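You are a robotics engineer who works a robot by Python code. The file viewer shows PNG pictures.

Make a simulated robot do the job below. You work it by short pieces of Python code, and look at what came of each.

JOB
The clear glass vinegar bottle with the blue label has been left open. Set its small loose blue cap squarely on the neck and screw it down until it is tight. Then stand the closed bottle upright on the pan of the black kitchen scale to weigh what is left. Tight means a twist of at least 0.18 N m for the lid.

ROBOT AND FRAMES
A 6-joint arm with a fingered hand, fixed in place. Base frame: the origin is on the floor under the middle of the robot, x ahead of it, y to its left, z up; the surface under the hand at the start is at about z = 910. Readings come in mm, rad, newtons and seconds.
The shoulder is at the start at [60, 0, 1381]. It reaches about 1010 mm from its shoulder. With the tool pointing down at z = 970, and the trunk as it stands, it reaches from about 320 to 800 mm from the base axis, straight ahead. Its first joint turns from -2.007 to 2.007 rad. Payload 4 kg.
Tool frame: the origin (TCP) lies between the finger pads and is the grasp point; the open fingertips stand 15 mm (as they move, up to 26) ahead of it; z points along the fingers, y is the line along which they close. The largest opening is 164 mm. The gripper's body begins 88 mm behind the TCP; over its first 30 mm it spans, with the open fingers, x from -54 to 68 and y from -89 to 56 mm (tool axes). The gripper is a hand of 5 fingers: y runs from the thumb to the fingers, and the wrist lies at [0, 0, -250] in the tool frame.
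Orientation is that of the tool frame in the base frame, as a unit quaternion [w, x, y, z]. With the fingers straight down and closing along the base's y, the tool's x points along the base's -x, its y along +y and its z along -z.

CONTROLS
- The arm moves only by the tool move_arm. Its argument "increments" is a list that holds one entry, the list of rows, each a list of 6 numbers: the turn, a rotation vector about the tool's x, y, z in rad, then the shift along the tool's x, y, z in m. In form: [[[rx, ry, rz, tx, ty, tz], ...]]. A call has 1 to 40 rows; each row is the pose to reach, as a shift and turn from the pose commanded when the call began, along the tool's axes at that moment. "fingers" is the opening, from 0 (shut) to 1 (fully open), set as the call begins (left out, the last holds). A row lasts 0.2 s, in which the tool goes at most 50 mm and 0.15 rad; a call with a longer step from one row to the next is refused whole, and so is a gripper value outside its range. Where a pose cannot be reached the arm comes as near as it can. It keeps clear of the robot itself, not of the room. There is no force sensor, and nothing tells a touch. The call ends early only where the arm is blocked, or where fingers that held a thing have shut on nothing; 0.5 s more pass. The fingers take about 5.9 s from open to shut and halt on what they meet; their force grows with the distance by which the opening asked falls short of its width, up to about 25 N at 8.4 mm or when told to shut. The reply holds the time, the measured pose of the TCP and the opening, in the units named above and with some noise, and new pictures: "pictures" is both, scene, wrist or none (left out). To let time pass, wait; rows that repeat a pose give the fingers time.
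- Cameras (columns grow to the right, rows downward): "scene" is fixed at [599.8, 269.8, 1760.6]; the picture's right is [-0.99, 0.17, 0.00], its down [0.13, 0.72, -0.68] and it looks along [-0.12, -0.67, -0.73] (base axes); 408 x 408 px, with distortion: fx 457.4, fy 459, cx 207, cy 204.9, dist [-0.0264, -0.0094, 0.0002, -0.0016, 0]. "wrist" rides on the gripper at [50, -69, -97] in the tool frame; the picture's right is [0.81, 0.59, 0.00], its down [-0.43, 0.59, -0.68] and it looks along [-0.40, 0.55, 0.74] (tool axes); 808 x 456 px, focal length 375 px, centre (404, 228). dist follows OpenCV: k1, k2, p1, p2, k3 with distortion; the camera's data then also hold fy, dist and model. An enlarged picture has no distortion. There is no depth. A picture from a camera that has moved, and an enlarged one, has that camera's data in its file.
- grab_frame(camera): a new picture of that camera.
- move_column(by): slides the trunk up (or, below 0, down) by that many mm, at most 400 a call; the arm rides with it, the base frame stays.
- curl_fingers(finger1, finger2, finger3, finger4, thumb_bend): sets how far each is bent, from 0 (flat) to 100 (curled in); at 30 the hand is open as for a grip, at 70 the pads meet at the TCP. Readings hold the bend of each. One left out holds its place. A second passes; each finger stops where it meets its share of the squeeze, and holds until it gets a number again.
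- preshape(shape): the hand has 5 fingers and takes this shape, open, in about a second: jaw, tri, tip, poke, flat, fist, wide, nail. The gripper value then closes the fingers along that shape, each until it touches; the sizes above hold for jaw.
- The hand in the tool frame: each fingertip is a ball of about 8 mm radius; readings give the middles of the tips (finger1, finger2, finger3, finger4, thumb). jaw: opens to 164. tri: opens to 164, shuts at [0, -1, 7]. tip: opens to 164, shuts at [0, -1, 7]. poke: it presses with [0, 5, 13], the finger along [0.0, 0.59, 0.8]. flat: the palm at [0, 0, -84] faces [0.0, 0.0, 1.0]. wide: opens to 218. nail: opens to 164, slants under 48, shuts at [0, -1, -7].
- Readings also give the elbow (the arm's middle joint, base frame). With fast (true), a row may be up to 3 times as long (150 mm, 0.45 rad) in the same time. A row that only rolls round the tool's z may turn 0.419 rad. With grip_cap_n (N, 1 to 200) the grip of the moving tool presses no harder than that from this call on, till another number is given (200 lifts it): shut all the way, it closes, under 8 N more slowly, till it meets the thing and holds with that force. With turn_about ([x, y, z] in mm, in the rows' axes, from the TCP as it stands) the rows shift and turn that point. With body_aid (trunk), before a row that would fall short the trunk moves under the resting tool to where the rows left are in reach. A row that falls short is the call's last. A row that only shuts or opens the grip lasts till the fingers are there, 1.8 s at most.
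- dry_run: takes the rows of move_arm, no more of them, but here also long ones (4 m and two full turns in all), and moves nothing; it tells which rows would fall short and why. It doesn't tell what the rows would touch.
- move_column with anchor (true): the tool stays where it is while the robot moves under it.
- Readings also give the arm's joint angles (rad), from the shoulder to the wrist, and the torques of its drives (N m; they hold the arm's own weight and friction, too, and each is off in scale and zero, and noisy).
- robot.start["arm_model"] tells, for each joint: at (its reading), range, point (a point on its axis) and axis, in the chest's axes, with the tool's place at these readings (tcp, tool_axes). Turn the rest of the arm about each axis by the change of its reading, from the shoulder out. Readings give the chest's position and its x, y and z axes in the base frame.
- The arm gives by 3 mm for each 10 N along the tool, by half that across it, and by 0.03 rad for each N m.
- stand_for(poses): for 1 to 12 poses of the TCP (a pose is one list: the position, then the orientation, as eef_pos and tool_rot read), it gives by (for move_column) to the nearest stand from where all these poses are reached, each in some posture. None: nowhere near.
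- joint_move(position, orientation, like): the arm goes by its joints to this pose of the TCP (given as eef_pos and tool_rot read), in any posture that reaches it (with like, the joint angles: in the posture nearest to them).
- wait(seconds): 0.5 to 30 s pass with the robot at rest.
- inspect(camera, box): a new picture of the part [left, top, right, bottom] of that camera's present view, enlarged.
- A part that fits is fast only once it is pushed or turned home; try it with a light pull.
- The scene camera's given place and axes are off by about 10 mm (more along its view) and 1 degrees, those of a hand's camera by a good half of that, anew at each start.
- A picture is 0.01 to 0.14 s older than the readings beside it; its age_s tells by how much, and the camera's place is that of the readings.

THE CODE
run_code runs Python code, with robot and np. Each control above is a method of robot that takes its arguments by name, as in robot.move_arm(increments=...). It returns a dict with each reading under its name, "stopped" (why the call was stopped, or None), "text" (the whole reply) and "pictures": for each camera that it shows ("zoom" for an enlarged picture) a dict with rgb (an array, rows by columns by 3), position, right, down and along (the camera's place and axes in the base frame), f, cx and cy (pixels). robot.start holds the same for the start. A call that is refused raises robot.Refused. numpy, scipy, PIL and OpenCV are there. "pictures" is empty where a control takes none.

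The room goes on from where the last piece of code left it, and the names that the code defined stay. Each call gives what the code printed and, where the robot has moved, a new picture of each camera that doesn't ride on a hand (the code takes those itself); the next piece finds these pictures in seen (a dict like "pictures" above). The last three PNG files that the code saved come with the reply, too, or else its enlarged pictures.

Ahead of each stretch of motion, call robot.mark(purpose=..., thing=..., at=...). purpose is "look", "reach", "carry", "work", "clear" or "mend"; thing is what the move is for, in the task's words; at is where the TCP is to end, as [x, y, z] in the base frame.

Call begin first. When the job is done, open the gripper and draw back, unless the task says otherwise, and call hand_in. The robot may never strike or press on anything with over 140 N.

Request:
begin()

```text
The code runs in /workdir/runs/start0.
t: 0.0
eef_pos: [327.9, -419.0, 1302.4]
tool_rot: [0.0, 0.0, 1.0, 0.0]
finger_gap: 163.9
shape: jaw
bend: [30.0, 30.0, 30.0, 30.0, 30.0]
fingertips: [[84.9, -27.6, 7.5], [52.4, 72.4, 6.6], [-53.8, 73.7, 8.2], [-84.4, -28.4, 7.2], [-0.7, -89.6, 7.1]]
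joint angles: [1.004, 0.244, 0.0, 1.829, 0.0, 1.068, -2.574]
joint torques: [0.54, -17.02, 1.06, -9.41, -0.32, 0.06, 0.37]
elbow: [125.2, -102.2, 1710.8]
trunk travel left (down, up): [-909.0, 81.0]
chest position: [0.6, -1.4, 1382.1]
chest axes: [[1.0, 0.0, -0.0005], [0.0, 1.0, 0.0005], [0.0005, -0.0005, 1.0]]
at 0 s; pictures: scene
```

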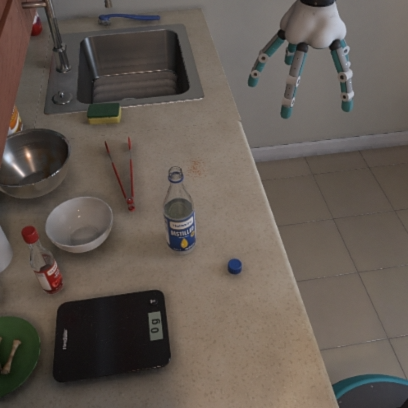

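```python
print(robot.start.keys())
for k,v in robot.start.items():
    if k not in('pictures',): print(k, v)
p=robot.start['pictures']['scene']
print({k:v for k,v in p.items() if k!='rgb'})
from PIL import Image
r=robot.inspect(camera='scene',box=[150,155,260,285])
print(r['text']); z=r['pictures']['zoom']; print({k:v for k,v in z.items() if k!='rgb'}, z['rgb'].shape)
Image.fromarray(z['rgb']).save('a.png')
w=robot.grab_frame(camera='wrist'); z=w['pictures']['wrist']; print({k:v for k,v in z.items() if k!='rgb'}, z['rgb'].shape)
Image.fromarray(z['rgb']).save('b.png')
Image.fromarray(p['rgb']).resize((1224,1224),Image.LANCZOS).save('c.png')
```

```text
dict_keys(['stopped', 'text', 't', 'eef_pos', 'tool_rot', 'finger_gap', 'shape', 'bend', 'fingertips', 'joint angles', 'joint torques', 'elbow', 'trunk travel left (down, up)', 'chest position', 'chest axes', 'pictures', 'arm_model'])
stopped None
text t: 0.0
eef_pos: [327.9, -419.0, 1302.4]
tool_rot: [0.0, 0.0, 1.0, 0.0]
finger_gap: 163.9
shape: jaw
bend: [30.0, 30.0, 30.0, 30.0, 30.0]
fingertips: [[84.9, -27.6, 7.5], [52.4, 72.4, 6.6], [-53.8, 73.7, 8.2], [-84.4, -28.4, 7.2], [-0.7, -89.6, 7.1]]
joint angles: [1.004, 0.244, 0.0, 1.829, 0.0, 1.068, -2.574]
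joint torques: [0.54, -17.02, 1.06, -9.41, -0.32, 0.06, 0.37]
elbow: [125.2, -102.2, 1710.8]
trunk travel left (down, up): [-909.0, 81.0]
chest position: [0.6, -1.4, 1382.1]
chest axes: [[1.0, 0.0, -0.0005], [0.0, 1.0, 0.0005], [0.0005, -0.0005, 1.0]]
t 0.0
eef_pos [327.9, -419.0, 1302.4]
tool_rot [0.0, 0.0, 1.0, 0.0]
finger_gap 163.9
shape jaw
bend [30.0, 30.0, 30.0, 30.0, 30.0]
fingertips [[84.9, -27.6, 7.5], [52.4, 72.4, 6.6], [-53.8, 73.7, 8.2], [-84.4, -28.4, 7.2], [-0.7, -89.6, 7.1]]
joint angles [1.004, 0.244, 0.0, 1.829, 0.0, 1.068, -2.574]
joint torques [0.54, -17.02, 1.06, -9.41, -0.32, 0.06, 0.37]
elbow [125.2, -102.2, 1710.8]
trunk travel left (down, up) [-909.0, 81.0]
chest position [0.6, -1.4, 1382.1]
chest axes [[1.0, 0.0, -0.0005], [0.0, 1.0, 0.0005], [0.0005, -0.0005, 1.0]]
arm_model {'at': [1.00374, 0.24435, 0.0, 1.82998, -0.00017, 1.06727, -2.57454], 'range': [[-1.95477, 1.95477], [-0.31416, 2.70526], [0.0, 0.0], [0.03491, 2.56563], [-2.86234, 2.86234], [-1.41372, 1.41372], [-3.00197, 3.00197]], 'point': [[59.3, 0.7, -99.6], [59.3, 0.7, 0.4], [73.0, -20.8, 103.1], [125.2, -102.9, 333.3], [196.2, -214.4, 305.1], [325.6, -417.6, 172.7], [325.6, -417.6, 102.7]], 'axis': [[0.0005, -0.0005, -1.0], [0.8435, 0.5371, 0.0002], [0.0, 0.0, 0.0], [0.8435, 0.5371, 0.0002], [0.4707, -0.7391, -0.4818], [0.8435, 0.5371, 0.0001], [0.0005, -0.0006, -1.0]], 'slides': [False, False, False, False, False, False, False], 'tcp': [325.7, -417.7, -77.3], 'tool_axes': [[-1.0, 0.0001, -0.0005], [0.0001, 1.0, -0.0006], [0.0005, -0.0006, -1.0]]}
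{'position': array([ 599.8,  269.8, 1760.6]), 'right': array([-0.9852,  0.1711,  0.    ]), 'down': array([ 0.1255,  0.7223, -0.6801]), 'along': array([-0.1164, -0.6701, -0.7331]), 'f': 457.4, 'cx': 207.0, 'cy': 204.9, 'fy': 459.0, 'dist': array([-0.0264, -0.0094,  0.0002, -0.0016,  0.    ]), 'model': 'radial', 'age_s': 0.1}
3.15 times; it has an f, cx and cy of its own
{'position': array([ 599.8,  269.8, 1760.6]), 'right': array([-0.9852,  0.1711,  0.    ]), 'down': array([ 0.1255,  0.7223, -0.6801]), 'along': array([-0.1164, -0.6701, -0.7331]), 'f': 1439.2, 'cx': 210.0, 'cy': 156.4, 'age_s': 0.1} (408, 408, 3)
{'position': array([ 276. , -488.4, 1400.8]), 'right': array([-8.093e-01,  5.873e-01, -1.000e-04]), 'down': array([0.4319, 0.5951, 0.6777]), 'along': array([ 0.3981,  0.5485, -0.7353]), 'f': 374.9, 'cx': 404.0, 'cy': 228.0, 'age_s': 0.106} (456, 808, 3)
at 0 s; pictures: a.png, b.png, c.png
```

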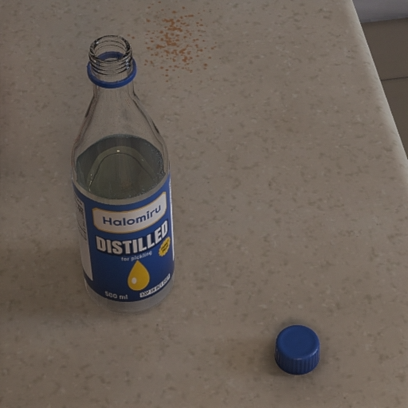

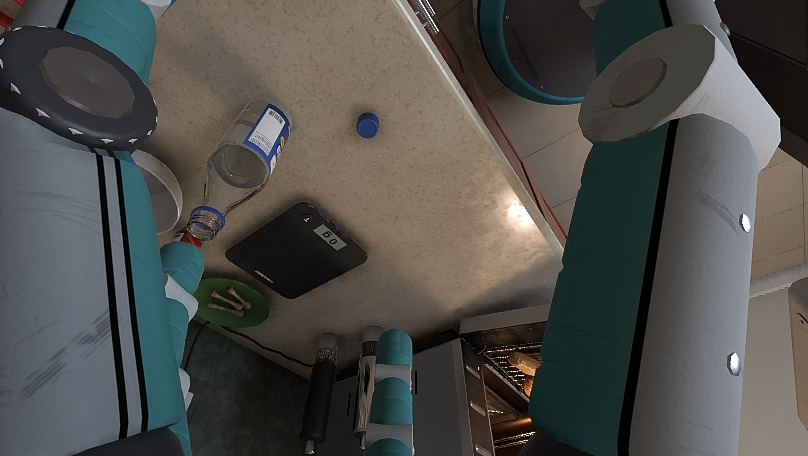

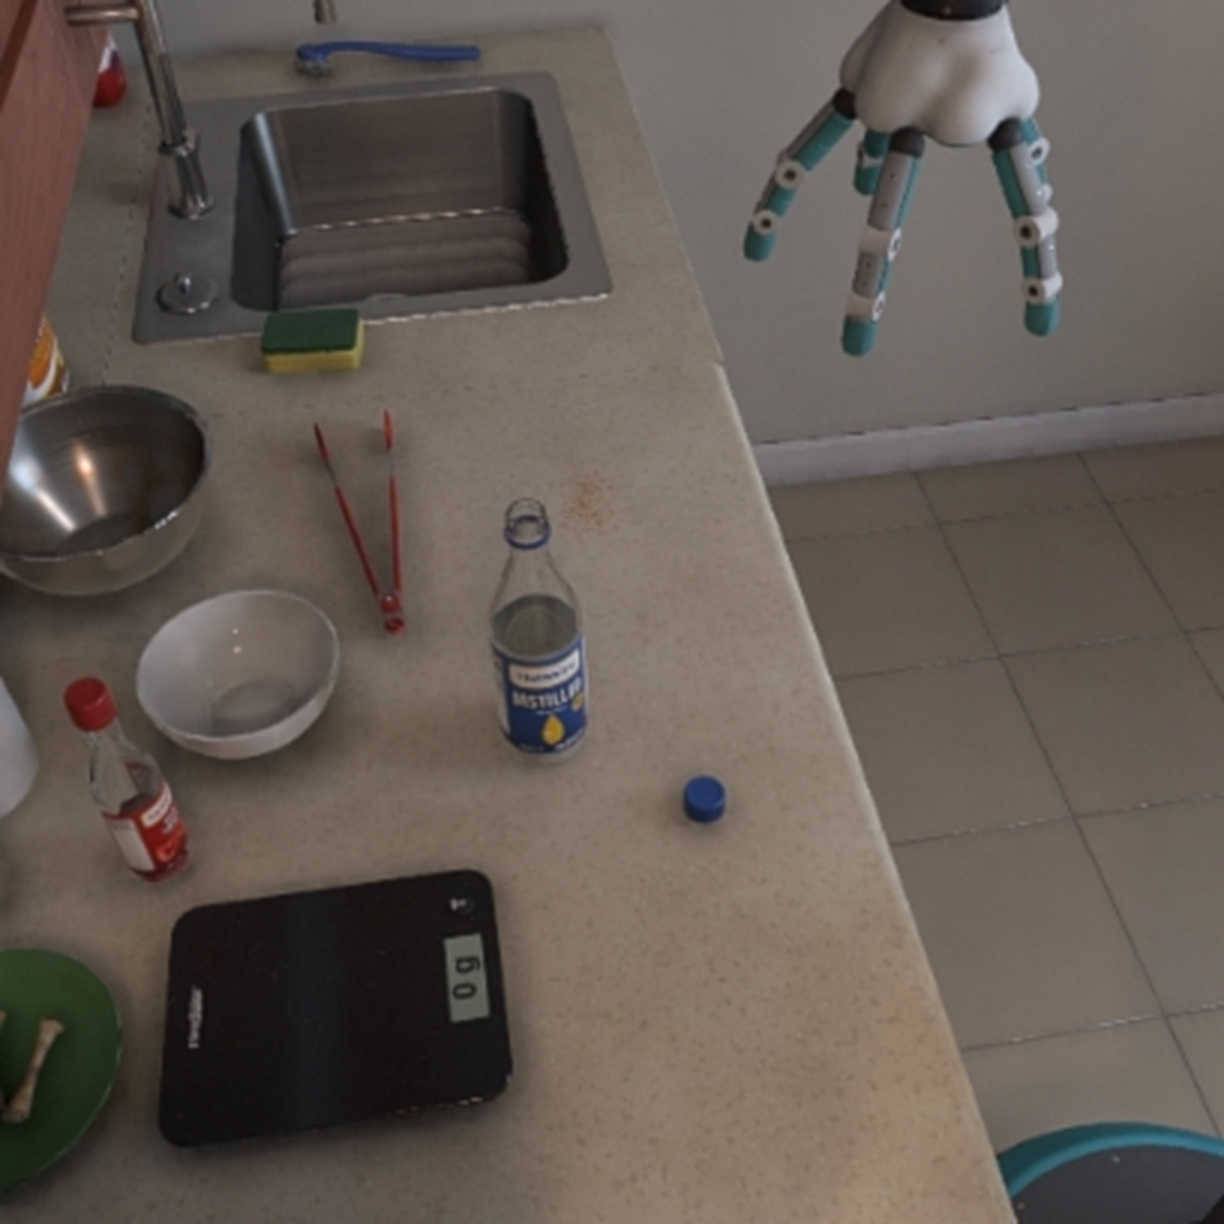

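```python
import cv2
from scipy.spatial.transform import Rotation as Rot
def zoom(cam,box,name=None,scale=2):
    z=robot.inspect(camera=cam,box=box)['pictures']['zoom']
    if name:
        im=Image.fromarray(z['rgb']); im=im.resize((im.width*scale,im.height*scale),Image.BICUBIC); im.save(name)
    print(name,z['rgb'].shape,z['f'],z['cx'],z['cy'])
    return z
def ray(c,u,v):
    x=(u-c['cx'])/c['f']; y=(v-c['cy'])/c.get('fy',c['f'])
    if 'dist' in c:
        K=np.array([[c['f'],0,c['cx']],[0,c['fy'],c['cy']],[0,0,1]])
        x,y=cv2.undistortPoints(np.array([[[u,v]]],float),K,np.array(c['dist']))[0,0]
    d=np.array(c['along'])+x*np.array(c['right'])+y*np.array(c['down'])
    return np.array(c['position'],float),d/np.linalg.norm(d)
def onz(c,u,v,z):
    o,d=ray(c,u,v); return o+d*(z-o[2])/d[2]
def proj(c,P):
    q=np.atleast_2d(P)-np.array(c['position'])
    x=q@c['right']/(q@c['along']); y=q@c['down']/(q@c['along'])
    return np.stack([c['cx']+c['f']*x,c['cy']+c.get('fy',c['f'])*y],-1)
def tri(rays):
    A=np.zeros((3,3));b=np.zeros(3)
    for o,d in rays:
        M=np.eye(3)-np.outer(d,d);A+=M;b+=M@o
    P=np.linalg.solve(A,b)
    return P,[np.linalg.norm(np.cross(P-o,d)) for o,d in rays]
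s_cap=zoom('scene',[205,237,265,297],'a.png')
s_neck=zoom('scene',[146,150,206,210],'b.png')
s_base=zoom('scene',[151,205,211,265],'c.png')
```

```text
a.png (408, 408, 3) 3104.9 13.3 -216.7
b.png (408, 408, 3) 3109.2 414.6 372.7
c.png (408, 408, 3) 3109.2 380.5 -0.1
at 0 s; pictures: a.png, b.png, c.png
```

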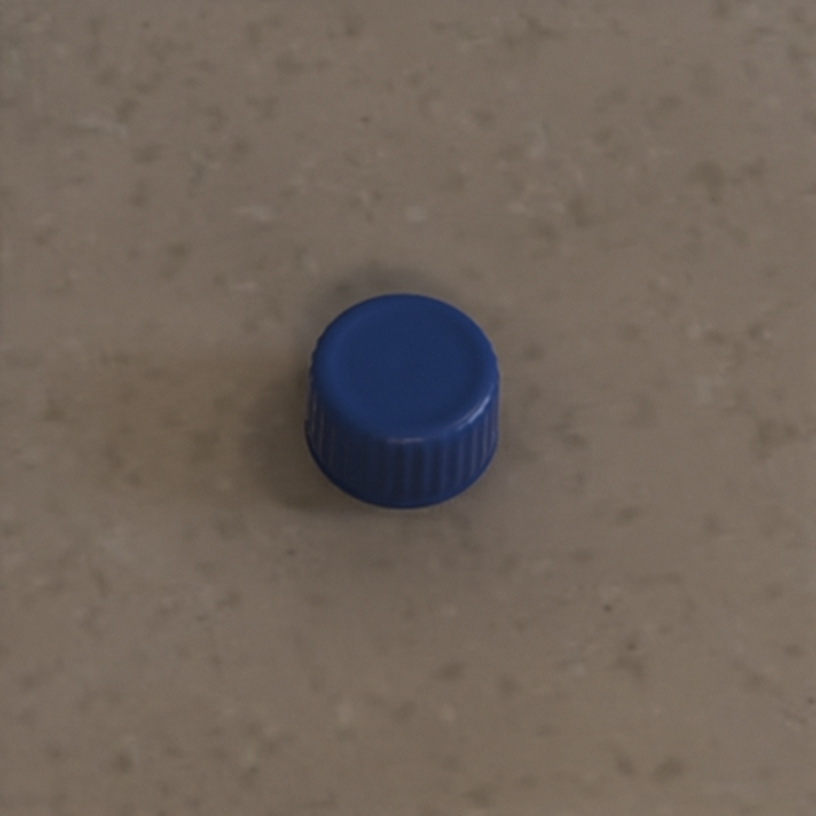

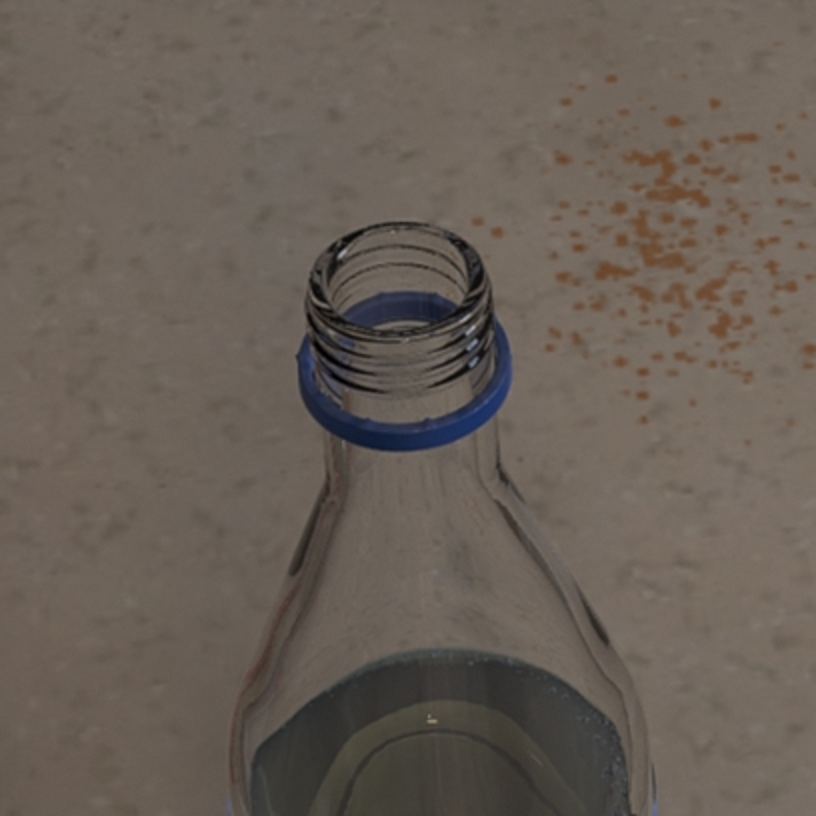

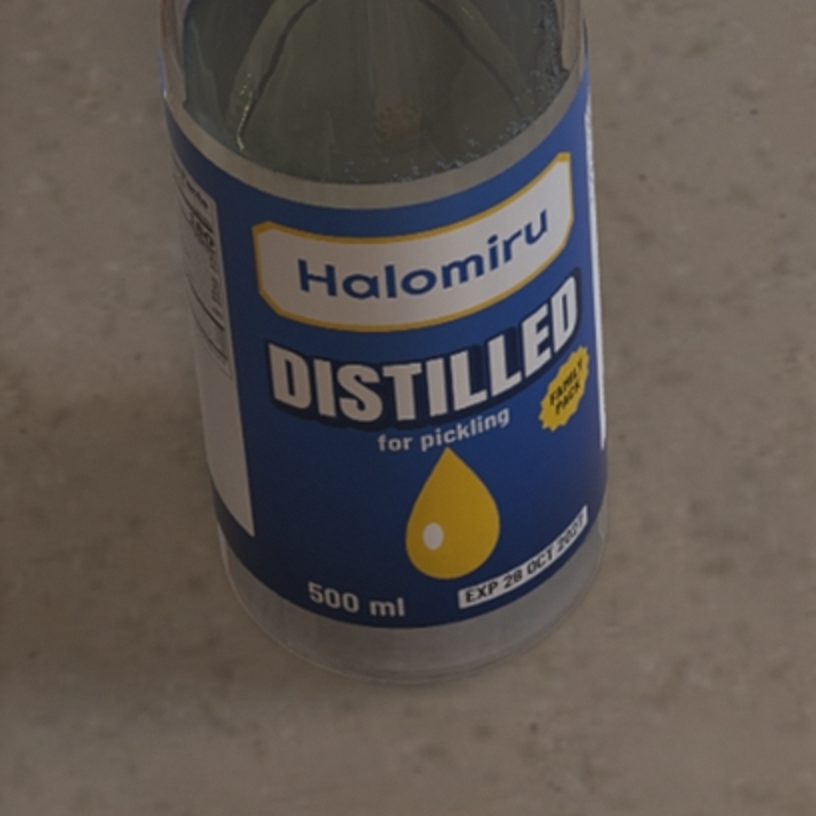

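```python
w_cap=zoom('wrist',[310,92,426,158],'d.png',1)
w_neck=zoom('wrist',[146,190,262,256],'e.png',1)
w_bot=zoom('wrist',[110,88,400,252],'f.png',2)
```

```text
d.png (456, 808, 3) 2589.9 652.7 939.6
e.png (456, 808, 3) 2589.9 1785.8 262.5
f.png (456, 808, 3) 1042.3 818.3 389.3
at 0 s; pictures: d.png, e.png, f.png
```

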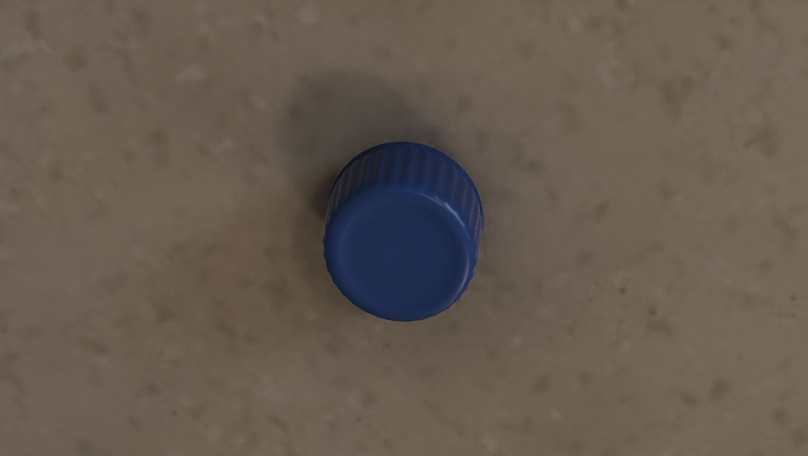

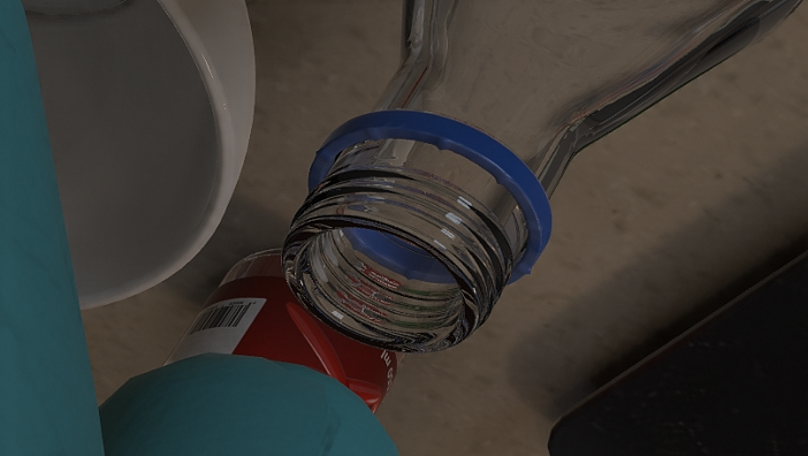

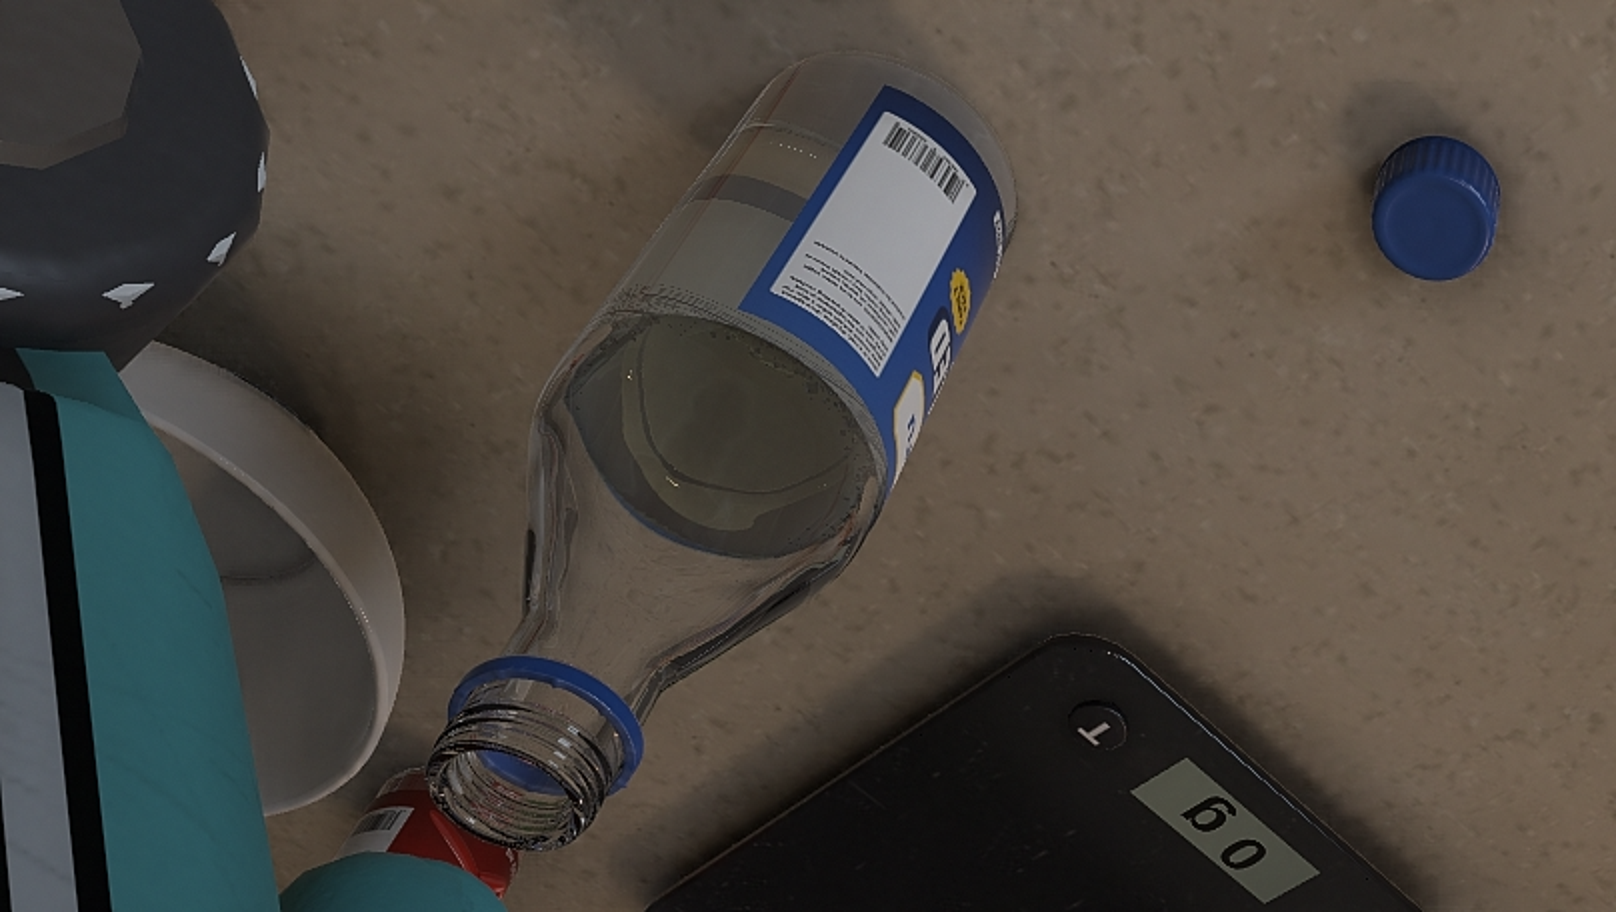

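```python
print('cap top',tri([ray(s_cap,405/2,367/2),ray(w_cap,400,254)]))
print('mouth',tri([ray(s_neck,399/2,278/2),ray(w_neck,386,284)]))
print('ring',tri([ray(s_neck,405/2,371/2),ray(w_neck,430,199)]))
print('cap base scene',onz(s_cap,402/2,428/2,910),'wrist',onz(w_cap,406,213,910))
print('bottle base scene',onz(s_base,414/2,525/2,910))
s_sc=zoom('scene',[45,270,180,405],'a.png')
w_sc=zoom('wrist',[200,195,395,305],'b.png',1)
s_hand=zoom('scene',[235,0,365,130],'c.png')
```

```text
cap top (array([ 449.37343012, -311.15734098,  931.05480313]), [np.float64(13.946153753299132), np.float64(13.946153753299141)])
mouth (array([ 553.88739814, -402.86921458, 1148.15935093]), [np.float64(10.080510495674035), np.float64(10.080510495674298)])
ring (array([ 554.64381903, -402.64362473, 1130.32257125]), [np.float64(10.855806457176849), np.float64(10.855806457177017)])
cap base scene [ 436.81314852 -305.42326858  910.        ] wrist [ 463.75552425 -315.71639536  910.        ]
bottle base scene [ 545.11463083 -395.84290342  910.        ]
a.png (408, 408, 3) 1370.5 488.6 -194.5
b.png (456, 808, 3) 1553.3 845.3 136.8
c.png (408, 408, 3) 1414.1 -86.8 638.6
at 0 s; pictures: a.png, b.png, c.png
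```

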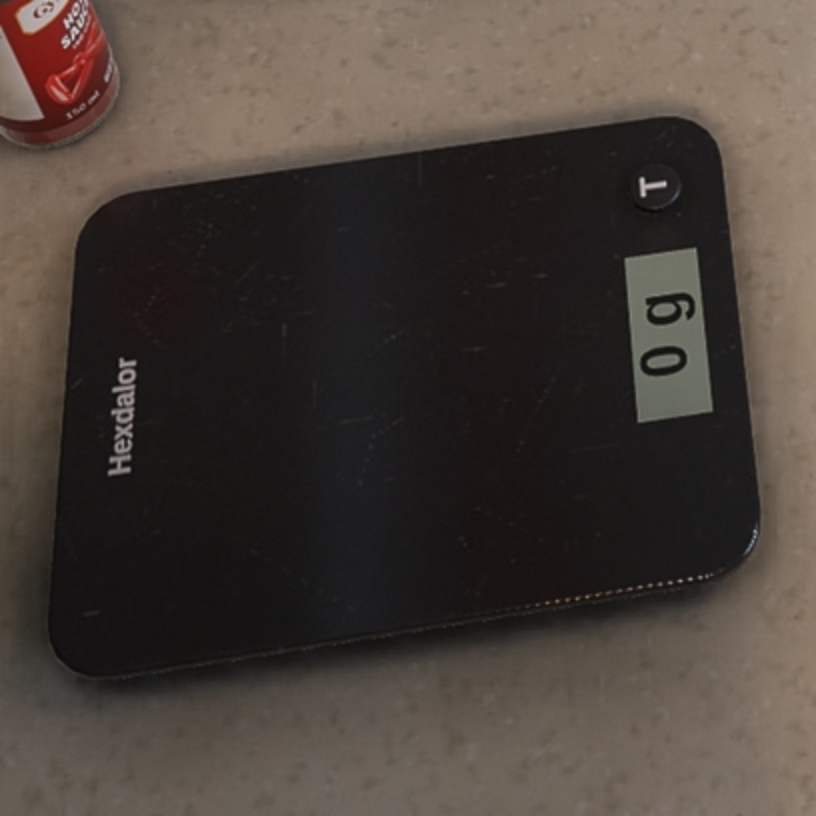

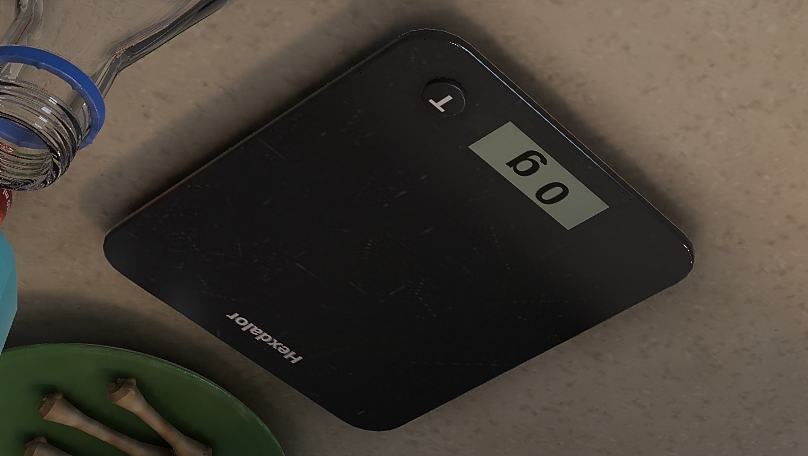

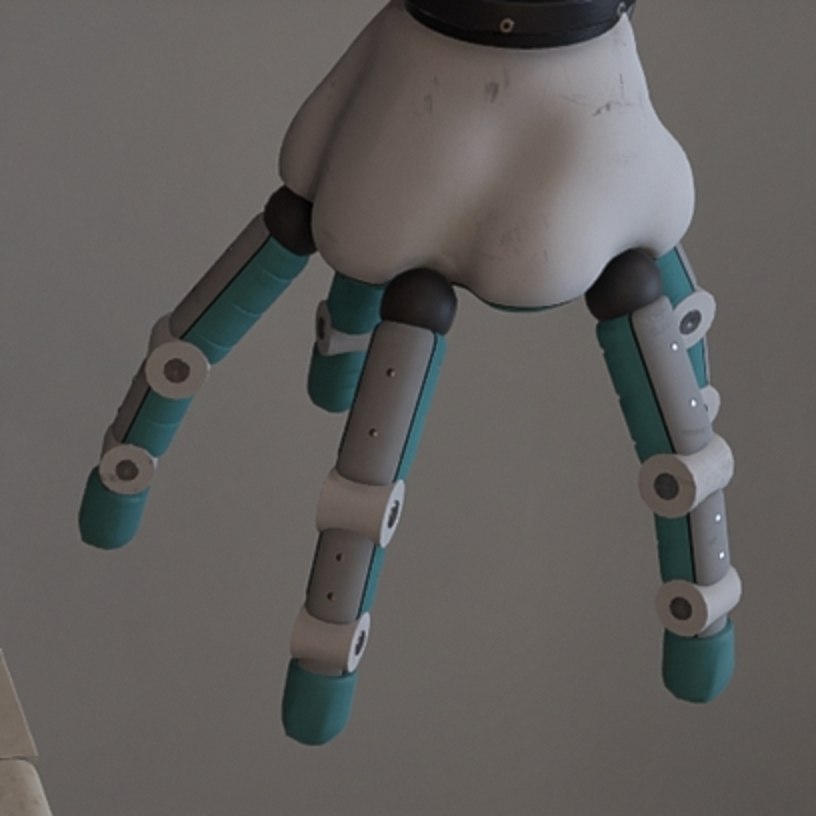

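```python
for i in range(4):
    w=robot.grab_frame(camera='wrist'); z=w['pictures']['wrist']
    print(z['position'],z['along'],z['right'],{k:w[k] for k in w if k not in('pictures','text')})
print(w['text'])
tips=np.array([[86,-28,7],[53,73,7],[-53,73,7],[-86,-28,7],[0,-90,7]])
R0=np.diag([-1,1,-1.]); P0=np.array([326.3,-419.1,1304])
print(proj(s_hand,tips@R0.T+P0)*2)
```

```text
[ 276.  -488.4 1400.8] [ 0.3981  0.5485 -0.7353] [-8.093e-01  5.873e-01 -1.000e-04] {'stopped': None, 'taken': ''}
[ 276.  -488.4 1400.8] [ 0.3981  0.5485 -0.7353] [-8.093e-01  5.873e-01 -1.000e-04] {'stopped': None, 'taken': ''}
[ 276.  -488.4 1400.8] [ 0.3981  0.5485 -0.7353] [-8.093e-01  5.873e-01 -1.000e-04] {'stopped': None, 'taken': ''}
[ 276.  -488.4 1400.8] [ 0.3981  0.5485 -0.7353] [-8.093e-01  5.873e-01 -1.000e-04] {'stopped': None, 'taken': ''}
taken
[[585.91093725 464.79983857]
 [600.13624983 667.09674654]
 [232.89289637 705.76812879]
 [ 34.84423951 517.98286881]
 [257.39063048 385.89828615]]
at 0 s; pictures: none, as the robot has not moved
```

```python
def tiles(cam,boxes):
    return [robot.inspect(camera=cam,box=b)['pictures']['zoom'] for b in boxes]
def ortho(cs,x0,x1,y0,y1,z,res=0.5):
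    xs=np.arange(x0,x1,res); ys=np.arange(y0,y1,res)
    X,Y=np.meshgrid(xs,ys); P=np.stack([X.ravel(),Y.ravel(),np.full(X.size,z)],1)
    out=np.zeros(X.shape+(3,),np.uint8); idx=-np.ones(X.shape,int); best=np.zeros(X.shape)
    for i,c in enumerate(cs):
        uv=proj(c,P).reshape(X.shape+(2,)).astype(np.float32)
        h,w=c['rgb'].shape[:2]
        m=np.minimum(np.minimum(uv[...,0],w-1-uv[...,0]),np.minimum(uv[...,1],h-1-uv[...,1]))
        m[((P-c['position'])@c['along']).reshape(X.shape)<=0]=-1
        im=cv2.remap(c['rgb'],uv[...,0]-0.5,uv[...,1]-0.5,cv2.INTER_LINEAR)
        s=m>best; out[s]=im[s]; idx[s]=i; best[s]=m[s]
    return out,idx
S_t=tiles('scene',[[x,y,x+75,y+75] for x in (130,190,250) for y in (130,195,260,325)])
W_t=tiles('wrist',[[x,y,x+195,y+110] for x in (150,330) for y in (0,95,190)])
A,ia=ortho(S_t,330,640,-600,-80,910); B,ib=ortho(W_t,330,640,-600,-80,910)
Image.fromarray(np.hstack([A,B])).save('a.png')
```

```text
at 0 s; pictures: a.png
```

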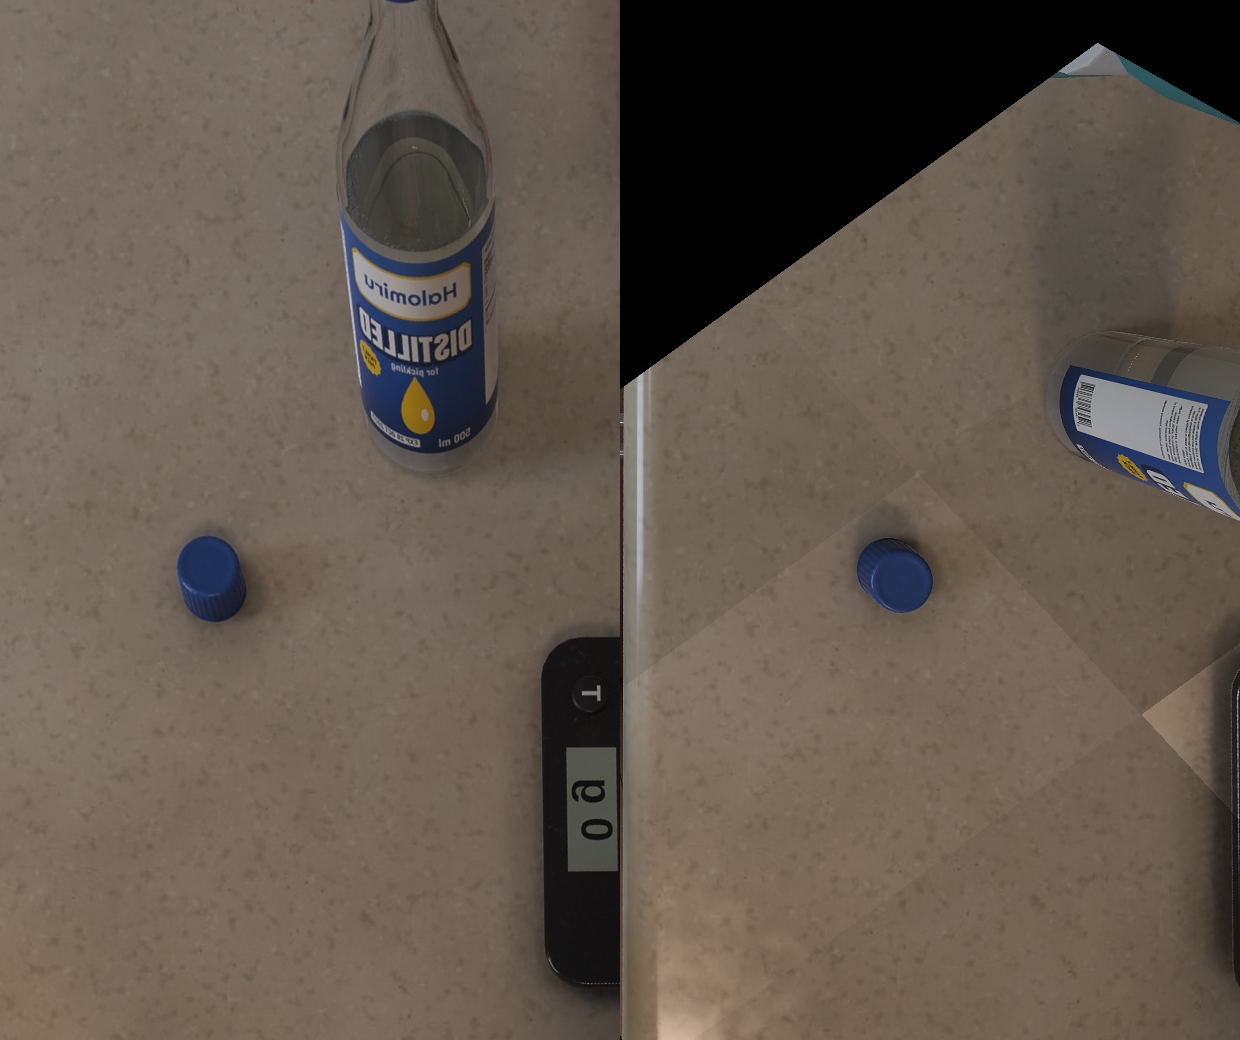

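```python
def hp(im):
    g=cv2.cvtColor(im,cv2.COLOR_RGB2GRAY).astype(np.float32)+1
    return np.clip(cv2.GaussianBlur(g,(0,0),1.2)/cv2.GaussianBlur(g,(0,0),7)-1,-0.1,0.1)
def counter_mask(im):
    f=cv2.GaussianBlur(im.astype(np.float32),(0,0),1)
    r,g,b=f[...,0],f[...,1],f[...,2]
    return (r>55)&(r>g*1.04)&(r<g*1.3)&(g>b*1.04)&(g<b*1.4)
def match(A,B,x0,y0,z,guess=(0,0),rad=30,res=0.5,hw=28,step=40,thr=0.55):
    a,b=hp(A),hp(B); ma,mb=counter_mask(A),counter_mask(B); out=[]
    H,W=a.shape
    for v in range(hw,H-hw,step):
        for u in range(hw,W-hw,step):
            if ma[v-hw:v+hw+1,u-hw:u+hw+1].mean()<0.995: continue
            uu,vv=u+guess[0],v+guess[1]
            l,t=max(0,uu-hw-rad),max(0,vv-hw-rad); sub=b[t:max(0,vv+hw+rad+1),l:max(0,uu+hw+rad+1)]
            if min(sub.shape)<2*hw+4: continue
            r=cv2.matchTemplate(sub,a[v-hw:v+hw+1,u-hw:u+hw+1],cv2.TM_CCOEFF_NORMED)
            j,i=np.unravel_index(r.argmax(),r.shape)
            if r[j,i]<thr or i in(0,r.shape[1]-1) or j in (0,r.shape[0]-1): continue
            if mb[t+j:t+j+2*hw+1,l+i:l+i+2*hw+1].mean()<0.995: continue
            di=0.5*(r[j,i-1]-r[j,i+1])/(r[j,i-1]-2*r[j,i]+r[j,i+1]); dj=0.5*(r[j-1,i]-r[j+1,i])/(r[j-1,i]-2*r[j,i]+r[j+1,i])
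            out.append([x0+u*res,y0+v*res,z,x0+(l+i+di+hw)*res,y0+(t+j+dj+hw)*res,z,r[j,i]])
    out=np.array(out)
    if len(out)>8:
        Hm,inl=cv2.findHomography(out[:,:2],out[:,3:5],cv2.RANSAC,0.6); out=out[inl.ravel()>0]
    return out
M=match(A,B,330,-600,910,guess=(54,-20),rad=35)
print(len(M)); print(np.round(M[::8],1))
def nrm(c,P):
    q=np.atleast_2d(P)-np.array(c['position']); Rc=camR(c); q=q@Rc; return q[:,:2]/q[:,2:]
def camR(c):
    Rm=np.stack([c['right'],c['down'],c['along']],1); U,_,Vt=np.linalg.svd(Rm); return U@Vt
def npx(c,u,v): return np.array([(u-c['cx'])/c['f'],(v-c['cy'])/c['f']])
views={'S':S_t[0],'W0':W_t[0]}
plane_obs=[('S','W0',nrm(S_t[0],M[:,:3]),nrm(W_t[0],M[:,3:6]))]
pts={'cap':[('S',npx(s_cap,405/2,367/2)),('W0',npx(w_cap,400,254))],
 'mouth':[('S',npx(s_neck,399/2,278/2)),('W0',npx(w_neck,386,284))],
 'ring':[('S',npx(s_neck,405/2,371/2)),('W0',npx(w_neck,430,199))],
 'd1':[('S',npx(s_sc,624.5/2,258/2)),('W0',npx(w_sc,468.5,146))],
 'd2':[('S',npx(s_sc,696/2,247/2)),('W0',npx(w_sc,510,121.5))],
 'd3':[('S',npx(s_sc,713/2,411/2)),('W0',npx(w_sc,609.5,207))],
 'd4':[('S',npx(s_sc,638/2,423/2)),('W0',npx(w_sc,568.5,230))],
 'T':[('S',npx(s_sc,644/2,187/2)),('W0',npx(w_sc,436,105))],
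}
known=[('S',npx(s_hand,108/2,520/2),tips[3]@R0.T+P0,2.0),('S',npx(s_hand,317/2,712/2),tips[2]@R0.T+P0,2.0),('S',npx(s_hand,698/2,668/2),tips[1]@R0.T+P0,2.0),('S',npx(s_hand,335/2,385/2),tips[4]@R0.T+P0,2.0)]
from scipy.optimize import least_squares
def solve(verbose=True):
    wv=[k for k in views if k!='S']; names=list(pts)
    def poses(x):
        o={}
        for k,c in views.items():
            Rc=camR(c); p=np.array(c['position'],float)
            if k=='S': o[k]=(Rc@Rot.from_rotvec(x[0:3]).as_matrix(),p+Rc@x[3:6])
            else:
                e=x[13+6*wv.index(k):19+6*wv.index(k)]
                o[k]=(Rc@Rot.from_rotvec(x[6:9]+e[:3]).as_matrix(),p+Rc@(x[9:12]+e[3:]))
        return o
    n0=13+6*len(wv)
    def pr(ps,P):
        q=(np.atleast_2d(P)-ps[1])@ps[0]; return q[:,:2]/q[:,2:],q[:,2:]
    def f(x):
        o=poses(x); r=[x[0:3]/0.015,x[3:6]/np.array([8,8,15]),x[6:9]/0.009,x[9:12]/np.array([5,5,8]),[(x[12]-910)/5]]
        for i in range(len(wv)): r+= [x[13+6*i:16+6*i]/0.001,x[16+6*i:19+6*i]/0.7]
        for a,b,na,nb in plane_obs:
            d=np.c_[na,np.ones(len(na))]@o[a][0].T; P=o[a][1]+d*((x[12]-o[a][1][2])/d[:,2:])
            n,dep=pr(o[b],P); r.append(((n-nb)*dep).ravel()/0.25*min(1,(30/len(na))**.5))
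        for i,nm in enumerate(names):
            for v,n in pts[nm]:
                m,dep=pr(o[v],x[n0+3*i:n0+3*i+3]); r.append(((m-n)*dep).ravel()/0.5)
        for v,n,P,s in known:
            m,dep=pr(o[v],P); r.append(((m-n)*dep).ravel()/s)
        return np.concatenate(r)
    x0=np.zeros(n0+3*len(names)); x0[12]=910
    for i,nm in enumerate(names):
        rs=[]
        for v,n in pts[nm]:
            d=camR(views[v])@np.r_[n,1]; rs.append((np.array(views[v]['position']),d/np.linalg.norm(d)))
        x0[n0+3*i:n0+3*i+3]=tri(rs)[0]
    s=least_squares(f,x0,x_scale='jac'); C=np.sqrt(np.diag(np.linalg.inv(s.jac.T@s.jac))); x=s.x
    out={nm:x[n0+3*i:n0+3*i+3] for i,nm in enumerate(names)}
    if verbose:
        np.set_printoptions(suppress=True,precision=4,linewidth=150)
        print('cost',2*s.cost,len(s.fun)); print('scene',x[:6],'\n wrist',x[6:12],C[6:12],'\n z',x[12],C[12])
        for i,k in enumerate(wv): print(k,x[13+6*i:19+6*i])
        for i,nm in enumerate(names): print(nm,out[nm].round(1),C[n0+3*i:n0+3*i+3].round(1))
    return x,poses(x),out
X,PO,PT=solve()
```

```text
185
[[ 4.640e+02 -4.860e+02  9.100e+02  4.925e+02 -4.962e+02  9.100e+02
   7.000e-01]
 [ 4.640e+02 -4.460e+02  9.100e+02  4.921e+02 -4.564e+02  9.100e+02
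   1.000e+00]
 [ 3.640e+02 -4.060e+02  9.100e+02  3.929e+02 -4.171e+02  9.100e+02
   1.000e+00]
 [ 3.640e+02 -3.860e+02  9.100e+02  3.926e+02 -3.972e+02  9.100e+02
   1.000e+00]
 [ 3.640e+02 -3.660e+02  9.100e+02  3.924e+02 -3.772e+02  9.100e+02
   1.000e+00]
 [ 3.440e+02 -3.460e+02  9.100e+02  3.724e+02 -3.573e+02  9.100e+02
   1.000e+00]
 [ 3.440e+02 -3.260e+02  9.100e+02  3.722e+02 -3.373e+02  9.100e+02
   1.000e+00]
 [ 3.440e+02 -3.060e+02  9.100e+02  3.719e+02 -3.172e+02  9.100e+02
   1.000e+00]
 [ 5.840e+02 -3.060e+02  9.100e+02  6.100e+02 -3.152e+02  9.100e+02
   1.000e+00]
 [ 5.440e+02 -2.860e+02  9.100e+02  5.701e+02 -2.955e+02  9.100e+02
   1.000e+00]
 [ 4.440e+02 -2.660e+02  9.100e+02  4.706e+02 -2.760e+02  9.100e+02
   9.000e-01]
 [ 3.640e+02 -2.460e+02  9.100e+02  3.911e+02 -2.567e+02  9.100e+02
   1.000e+00]
 [ 5.240e+02 -2.460e+02  9.100e+02  5.498e+02 -2.552e+02  9.100e+02
   9.000e-01]
 [ 4.640e+02 -2.260e+02  9.100e+02  4.900e+02 -2.357e+02  9.100e+02
   1.000e+00]
 [ 4.040e+02 -2.060e+02  9.100e+02  4.303e+02 -2.161e+02  9.100e+02
   1.000e+00]
 [ 5.640e+02 -2.060e+02  9.100e+02  5.892e+02 -2.146e+02  9.100e+02
   7.000e-01]
 [ 4.840e+02 -1.860e+02  9.100e+02  5.095e+02 -1.951e+02  9.100e+02
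   9.000e-01]
 [ 4.040e+02 -1.660e+02  9.100e+02  4.298e+02 -1.757e+02  9.100e+02
   1.000e+00]
 [ 5.640e+02 -1.660e+02  9.100e+02  5.890e+02 -1.741e+02  9.100e+02
   1.000e+00]
 [ 4.640e+02 -1.460e+02  9.100e+02  4.892e+02 -1.550e+02  9.100e+02
   9.000e-01]
 [ 3.640e+02 -1.260e+02  9.100e+02  3.897e+02 -1.358e+02  9.100e+02
   9.000e-01]
 [ 5.240e+02 -1.260e+02  9.100e+02  5.489e+02 -1.341e+02  9.100e+02
   1.000e+00]
 [ 4.240e+02 -1.060e+02  9.100e+02  4.491e+02 -1.149e+02  9.100e+02
   1.000e+00]
 [ 5.840e+02 -1.060e+02  9.100e+02  6.085e+02 -1.132e+02  9.100e+02
   9.000e-01]]
cost 12.920494212274713 429
scene [ 0.0059 -0.0196 -0.0013 -4.408  -0.4842 17.8937] 
 wrist [ 0.0106 -0.0084 -0.0042  5.2581 -0.6349  0.5281] [0.0019 0.0041 0.0044 1.848  3.8935 1.9215] 
 z 909.6407275601348 3.9419280487964565
W0 [ 0.0001 -0.0001 -0.0001  0.1031 -0.0124  0.004 ]
cap [ 459.4 -320.7  926.9] [1.9 3.4 3.9]
mouth [ 567.2 -406.9 1142.8] [2.4 3.6 2.6]
ring [ 567.9 -407.3 1124.7] [2.4 3.6 2.7]
d1 [ 655.8 -230.4  927.9] [3.1 4.  3.9]
d2 [ 631.7 -230.4  928.4] [3.  4.  3.9]
d3 [ 631.6 -170.2  928.2] [3.1 4.1 3.9]
d4 [ 655.8 -170.   928. ] [3.3 4.2 3.9]
T [ 647.5 -255.3  930.7] [3.  4.  3.9]
at 0 s; pictures: none, as the robot has not moved
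```

```python
def fix(c,key):
    Rc,p=PO[key]; d=dict(c); d.update(position=p,right=Rc[:,0],down=Rc[:,1],along=Rc[:,2]); return d
c=fix(s_sc,'S')
for uv in [(80,198),(716,108),(767,571),(44,684)]: print(onz(c,uv[0]/2,uv[1]/2,928))
s_cab=zoom('scene',[0,0,180,180],'a.png')
s_cab2=zoom('scene',[0,0,68,68],'b.png')
w_far=zoom('wrist',[150,240,560,456],'c.png',2)
```

```text
[ 839.1109 -284.5328  928.    ]
[ 620.048  -284.4793  928.    ]
[ 620.0004 -114.3716  928.    ]
[ 838.9668 -114.8825  928.    ]
a.png (408, 408, 3) 1025.2 468.4 463.2
b.png (408, 408, 3) 2682.8 1225.8 1211.6
c.png (456, 808, 3) 738.7 500.6 6.7
at 0 s; pictures: a.png, b.png, c.png
```

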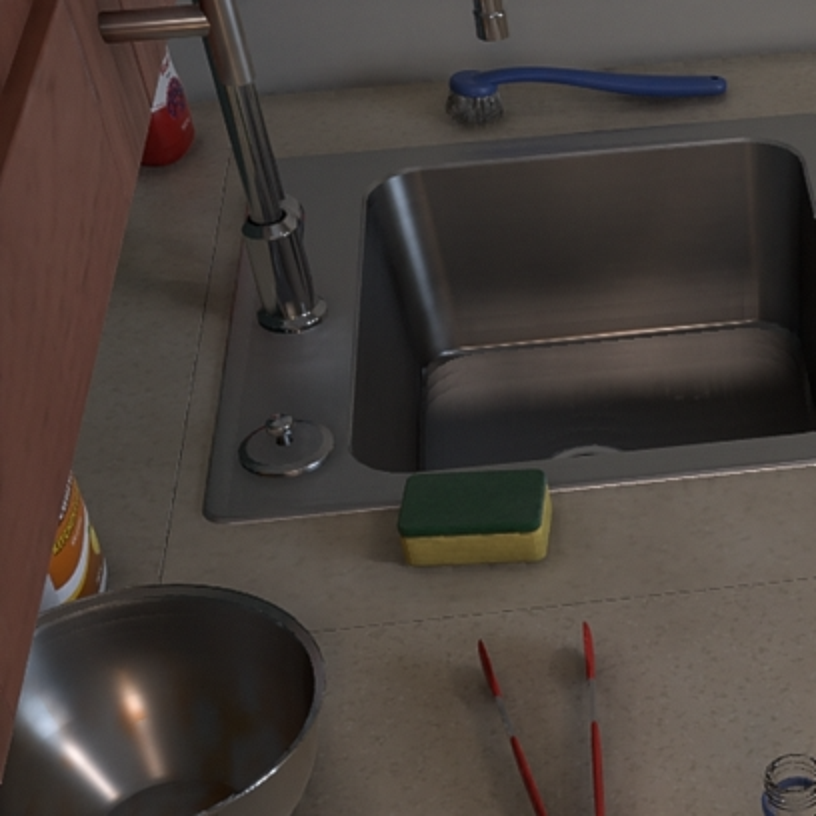

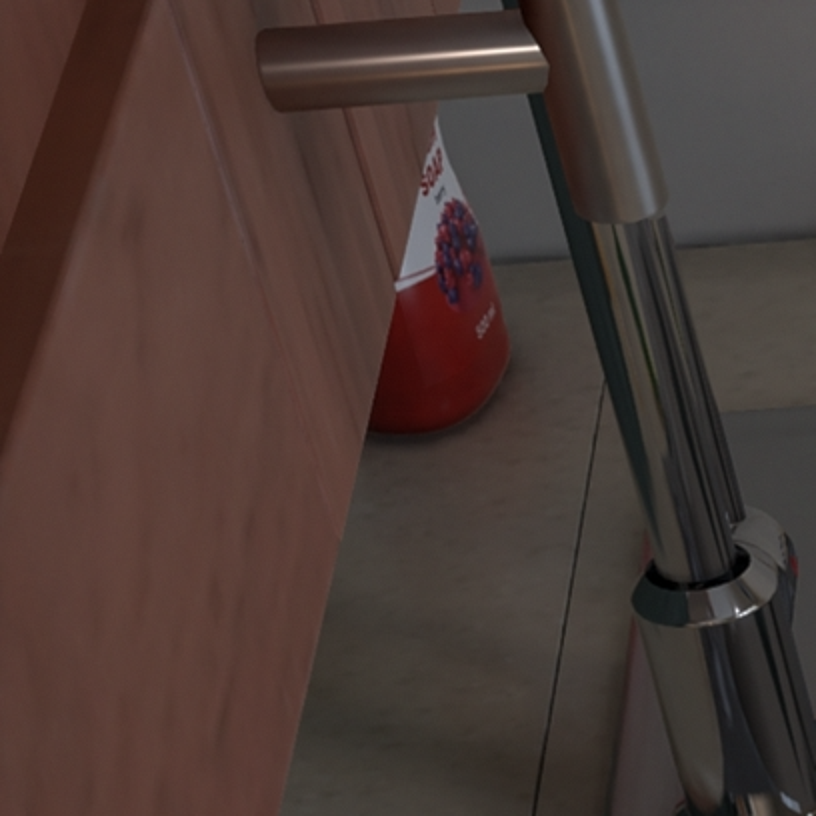

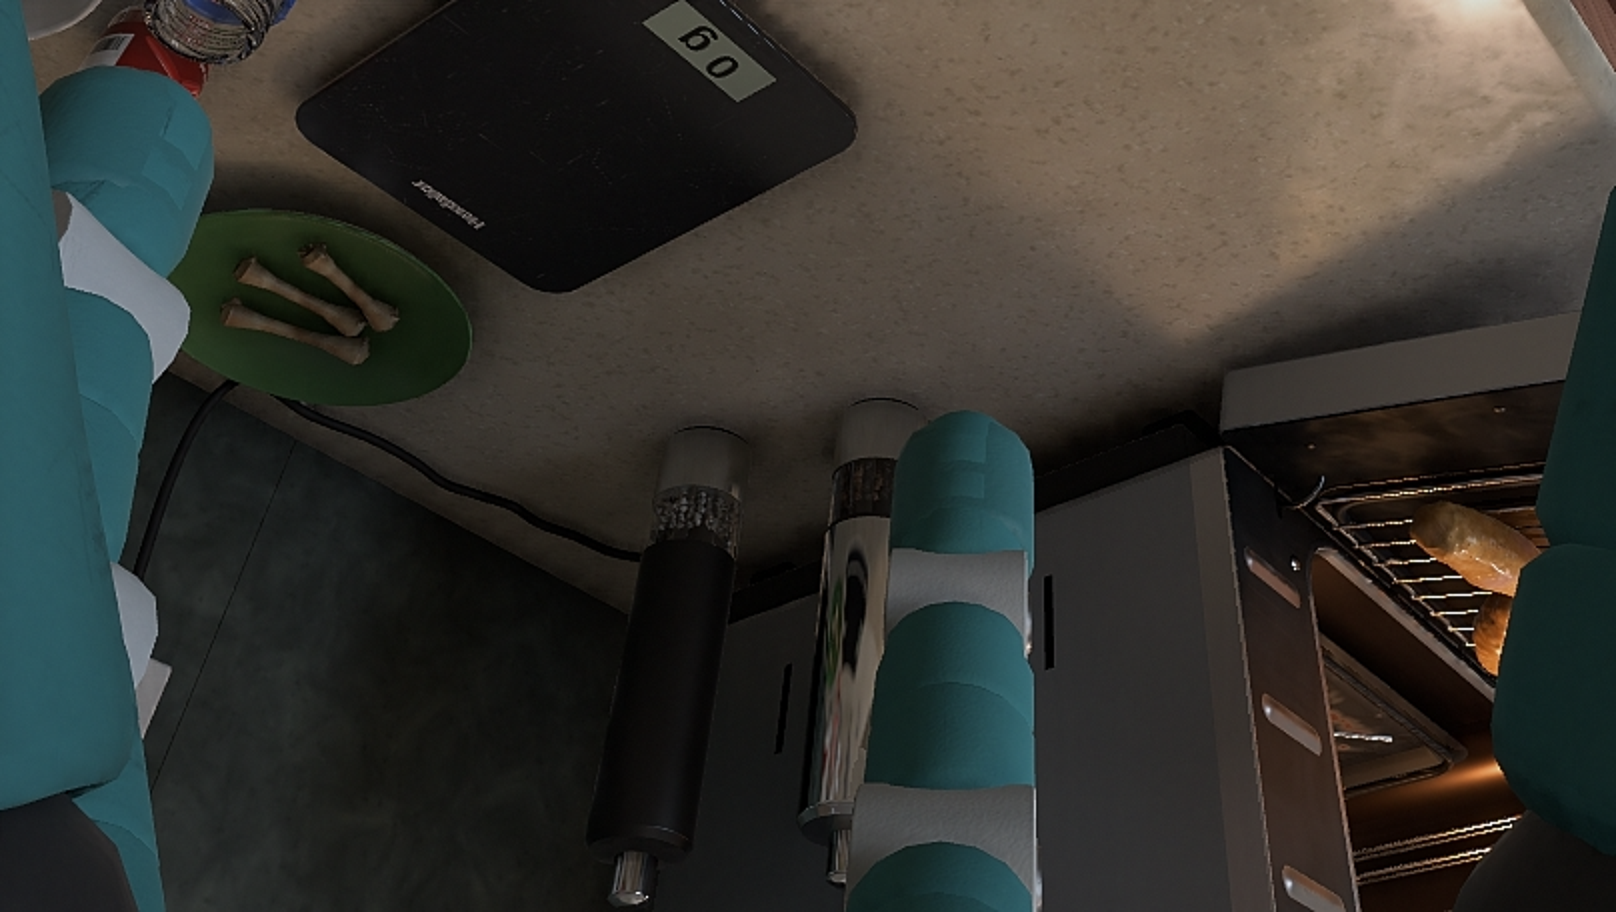

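```python
c=fix(w_far,'W0')
for uv in [(170,372),(400,497),(625,612)]: print('wall',onz(c,uv[0]/2,uv[1]/2,910))
c=fix(s_cab,'S')
for z in (1360,1400,1450,1500):
    print(z,[onz(c,u/2,v/2,z).round(0) for u,v in [(0,785),(150,110),(129,203)]])
c2=fix(s_cab2,'S')
def onx(c,u,v,x):
    o,d=ray(c,u,v); return o+d*(x-o[0])/d[0]
for x in (740,760,780,800):
    pf=onx(c2,270/2,70/2,x); o,d=ray(c2,580/2,50/2); pb=o+d*(pf[1]-o[1])/d[1]; o,d=ray(c2,622/2,205/2); pe=o+d*(pf[1]-o[1])/d[1]
    print(x,pf.round(0),pb.round(0),pe.round(0))
```

```text
wall [1089.8198 -185.3701  910.    ]
wall [1092.7519  -18.7795  910.    ]
wall [1088.256   174.6361  910.    ]
1360 [array([ 800., -202., 1360.]), array([ 801., -623., 1360.]), array([ 801., -542., 1360.])]
1400 [array([ 780., -155., 1400.]), array([ 781., -533., 1400.]), array([ 781., -460., 1400.])]
1450 [array([ 754.,  -95., 1450.]), array([ 755., -419., 1450.]), array([ 755., -357., 1450.])]
1500 [array([ 729.,  -36., 1500.]), array([ 729., -306., 1500.]), array([ 729., -254., 1500.])]
740 [ 740. -327. 1514.] [ 709. -327. 1513.] [ 709. -327. 1497.]
760 [ 760. -412. 1480.] [ 724. -412. 1479.] [ 724. -412. 1461.]
780 [ 780. -497. 1446.] [ 740. -497. 1445.] [ 740. -497. 1424.]
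800 [ 800. -581. 1412.] [ 755. -581. 1411.] [ 755. -581. 1388.]
at 0 s; pictures: none, as the robot has not moved
```

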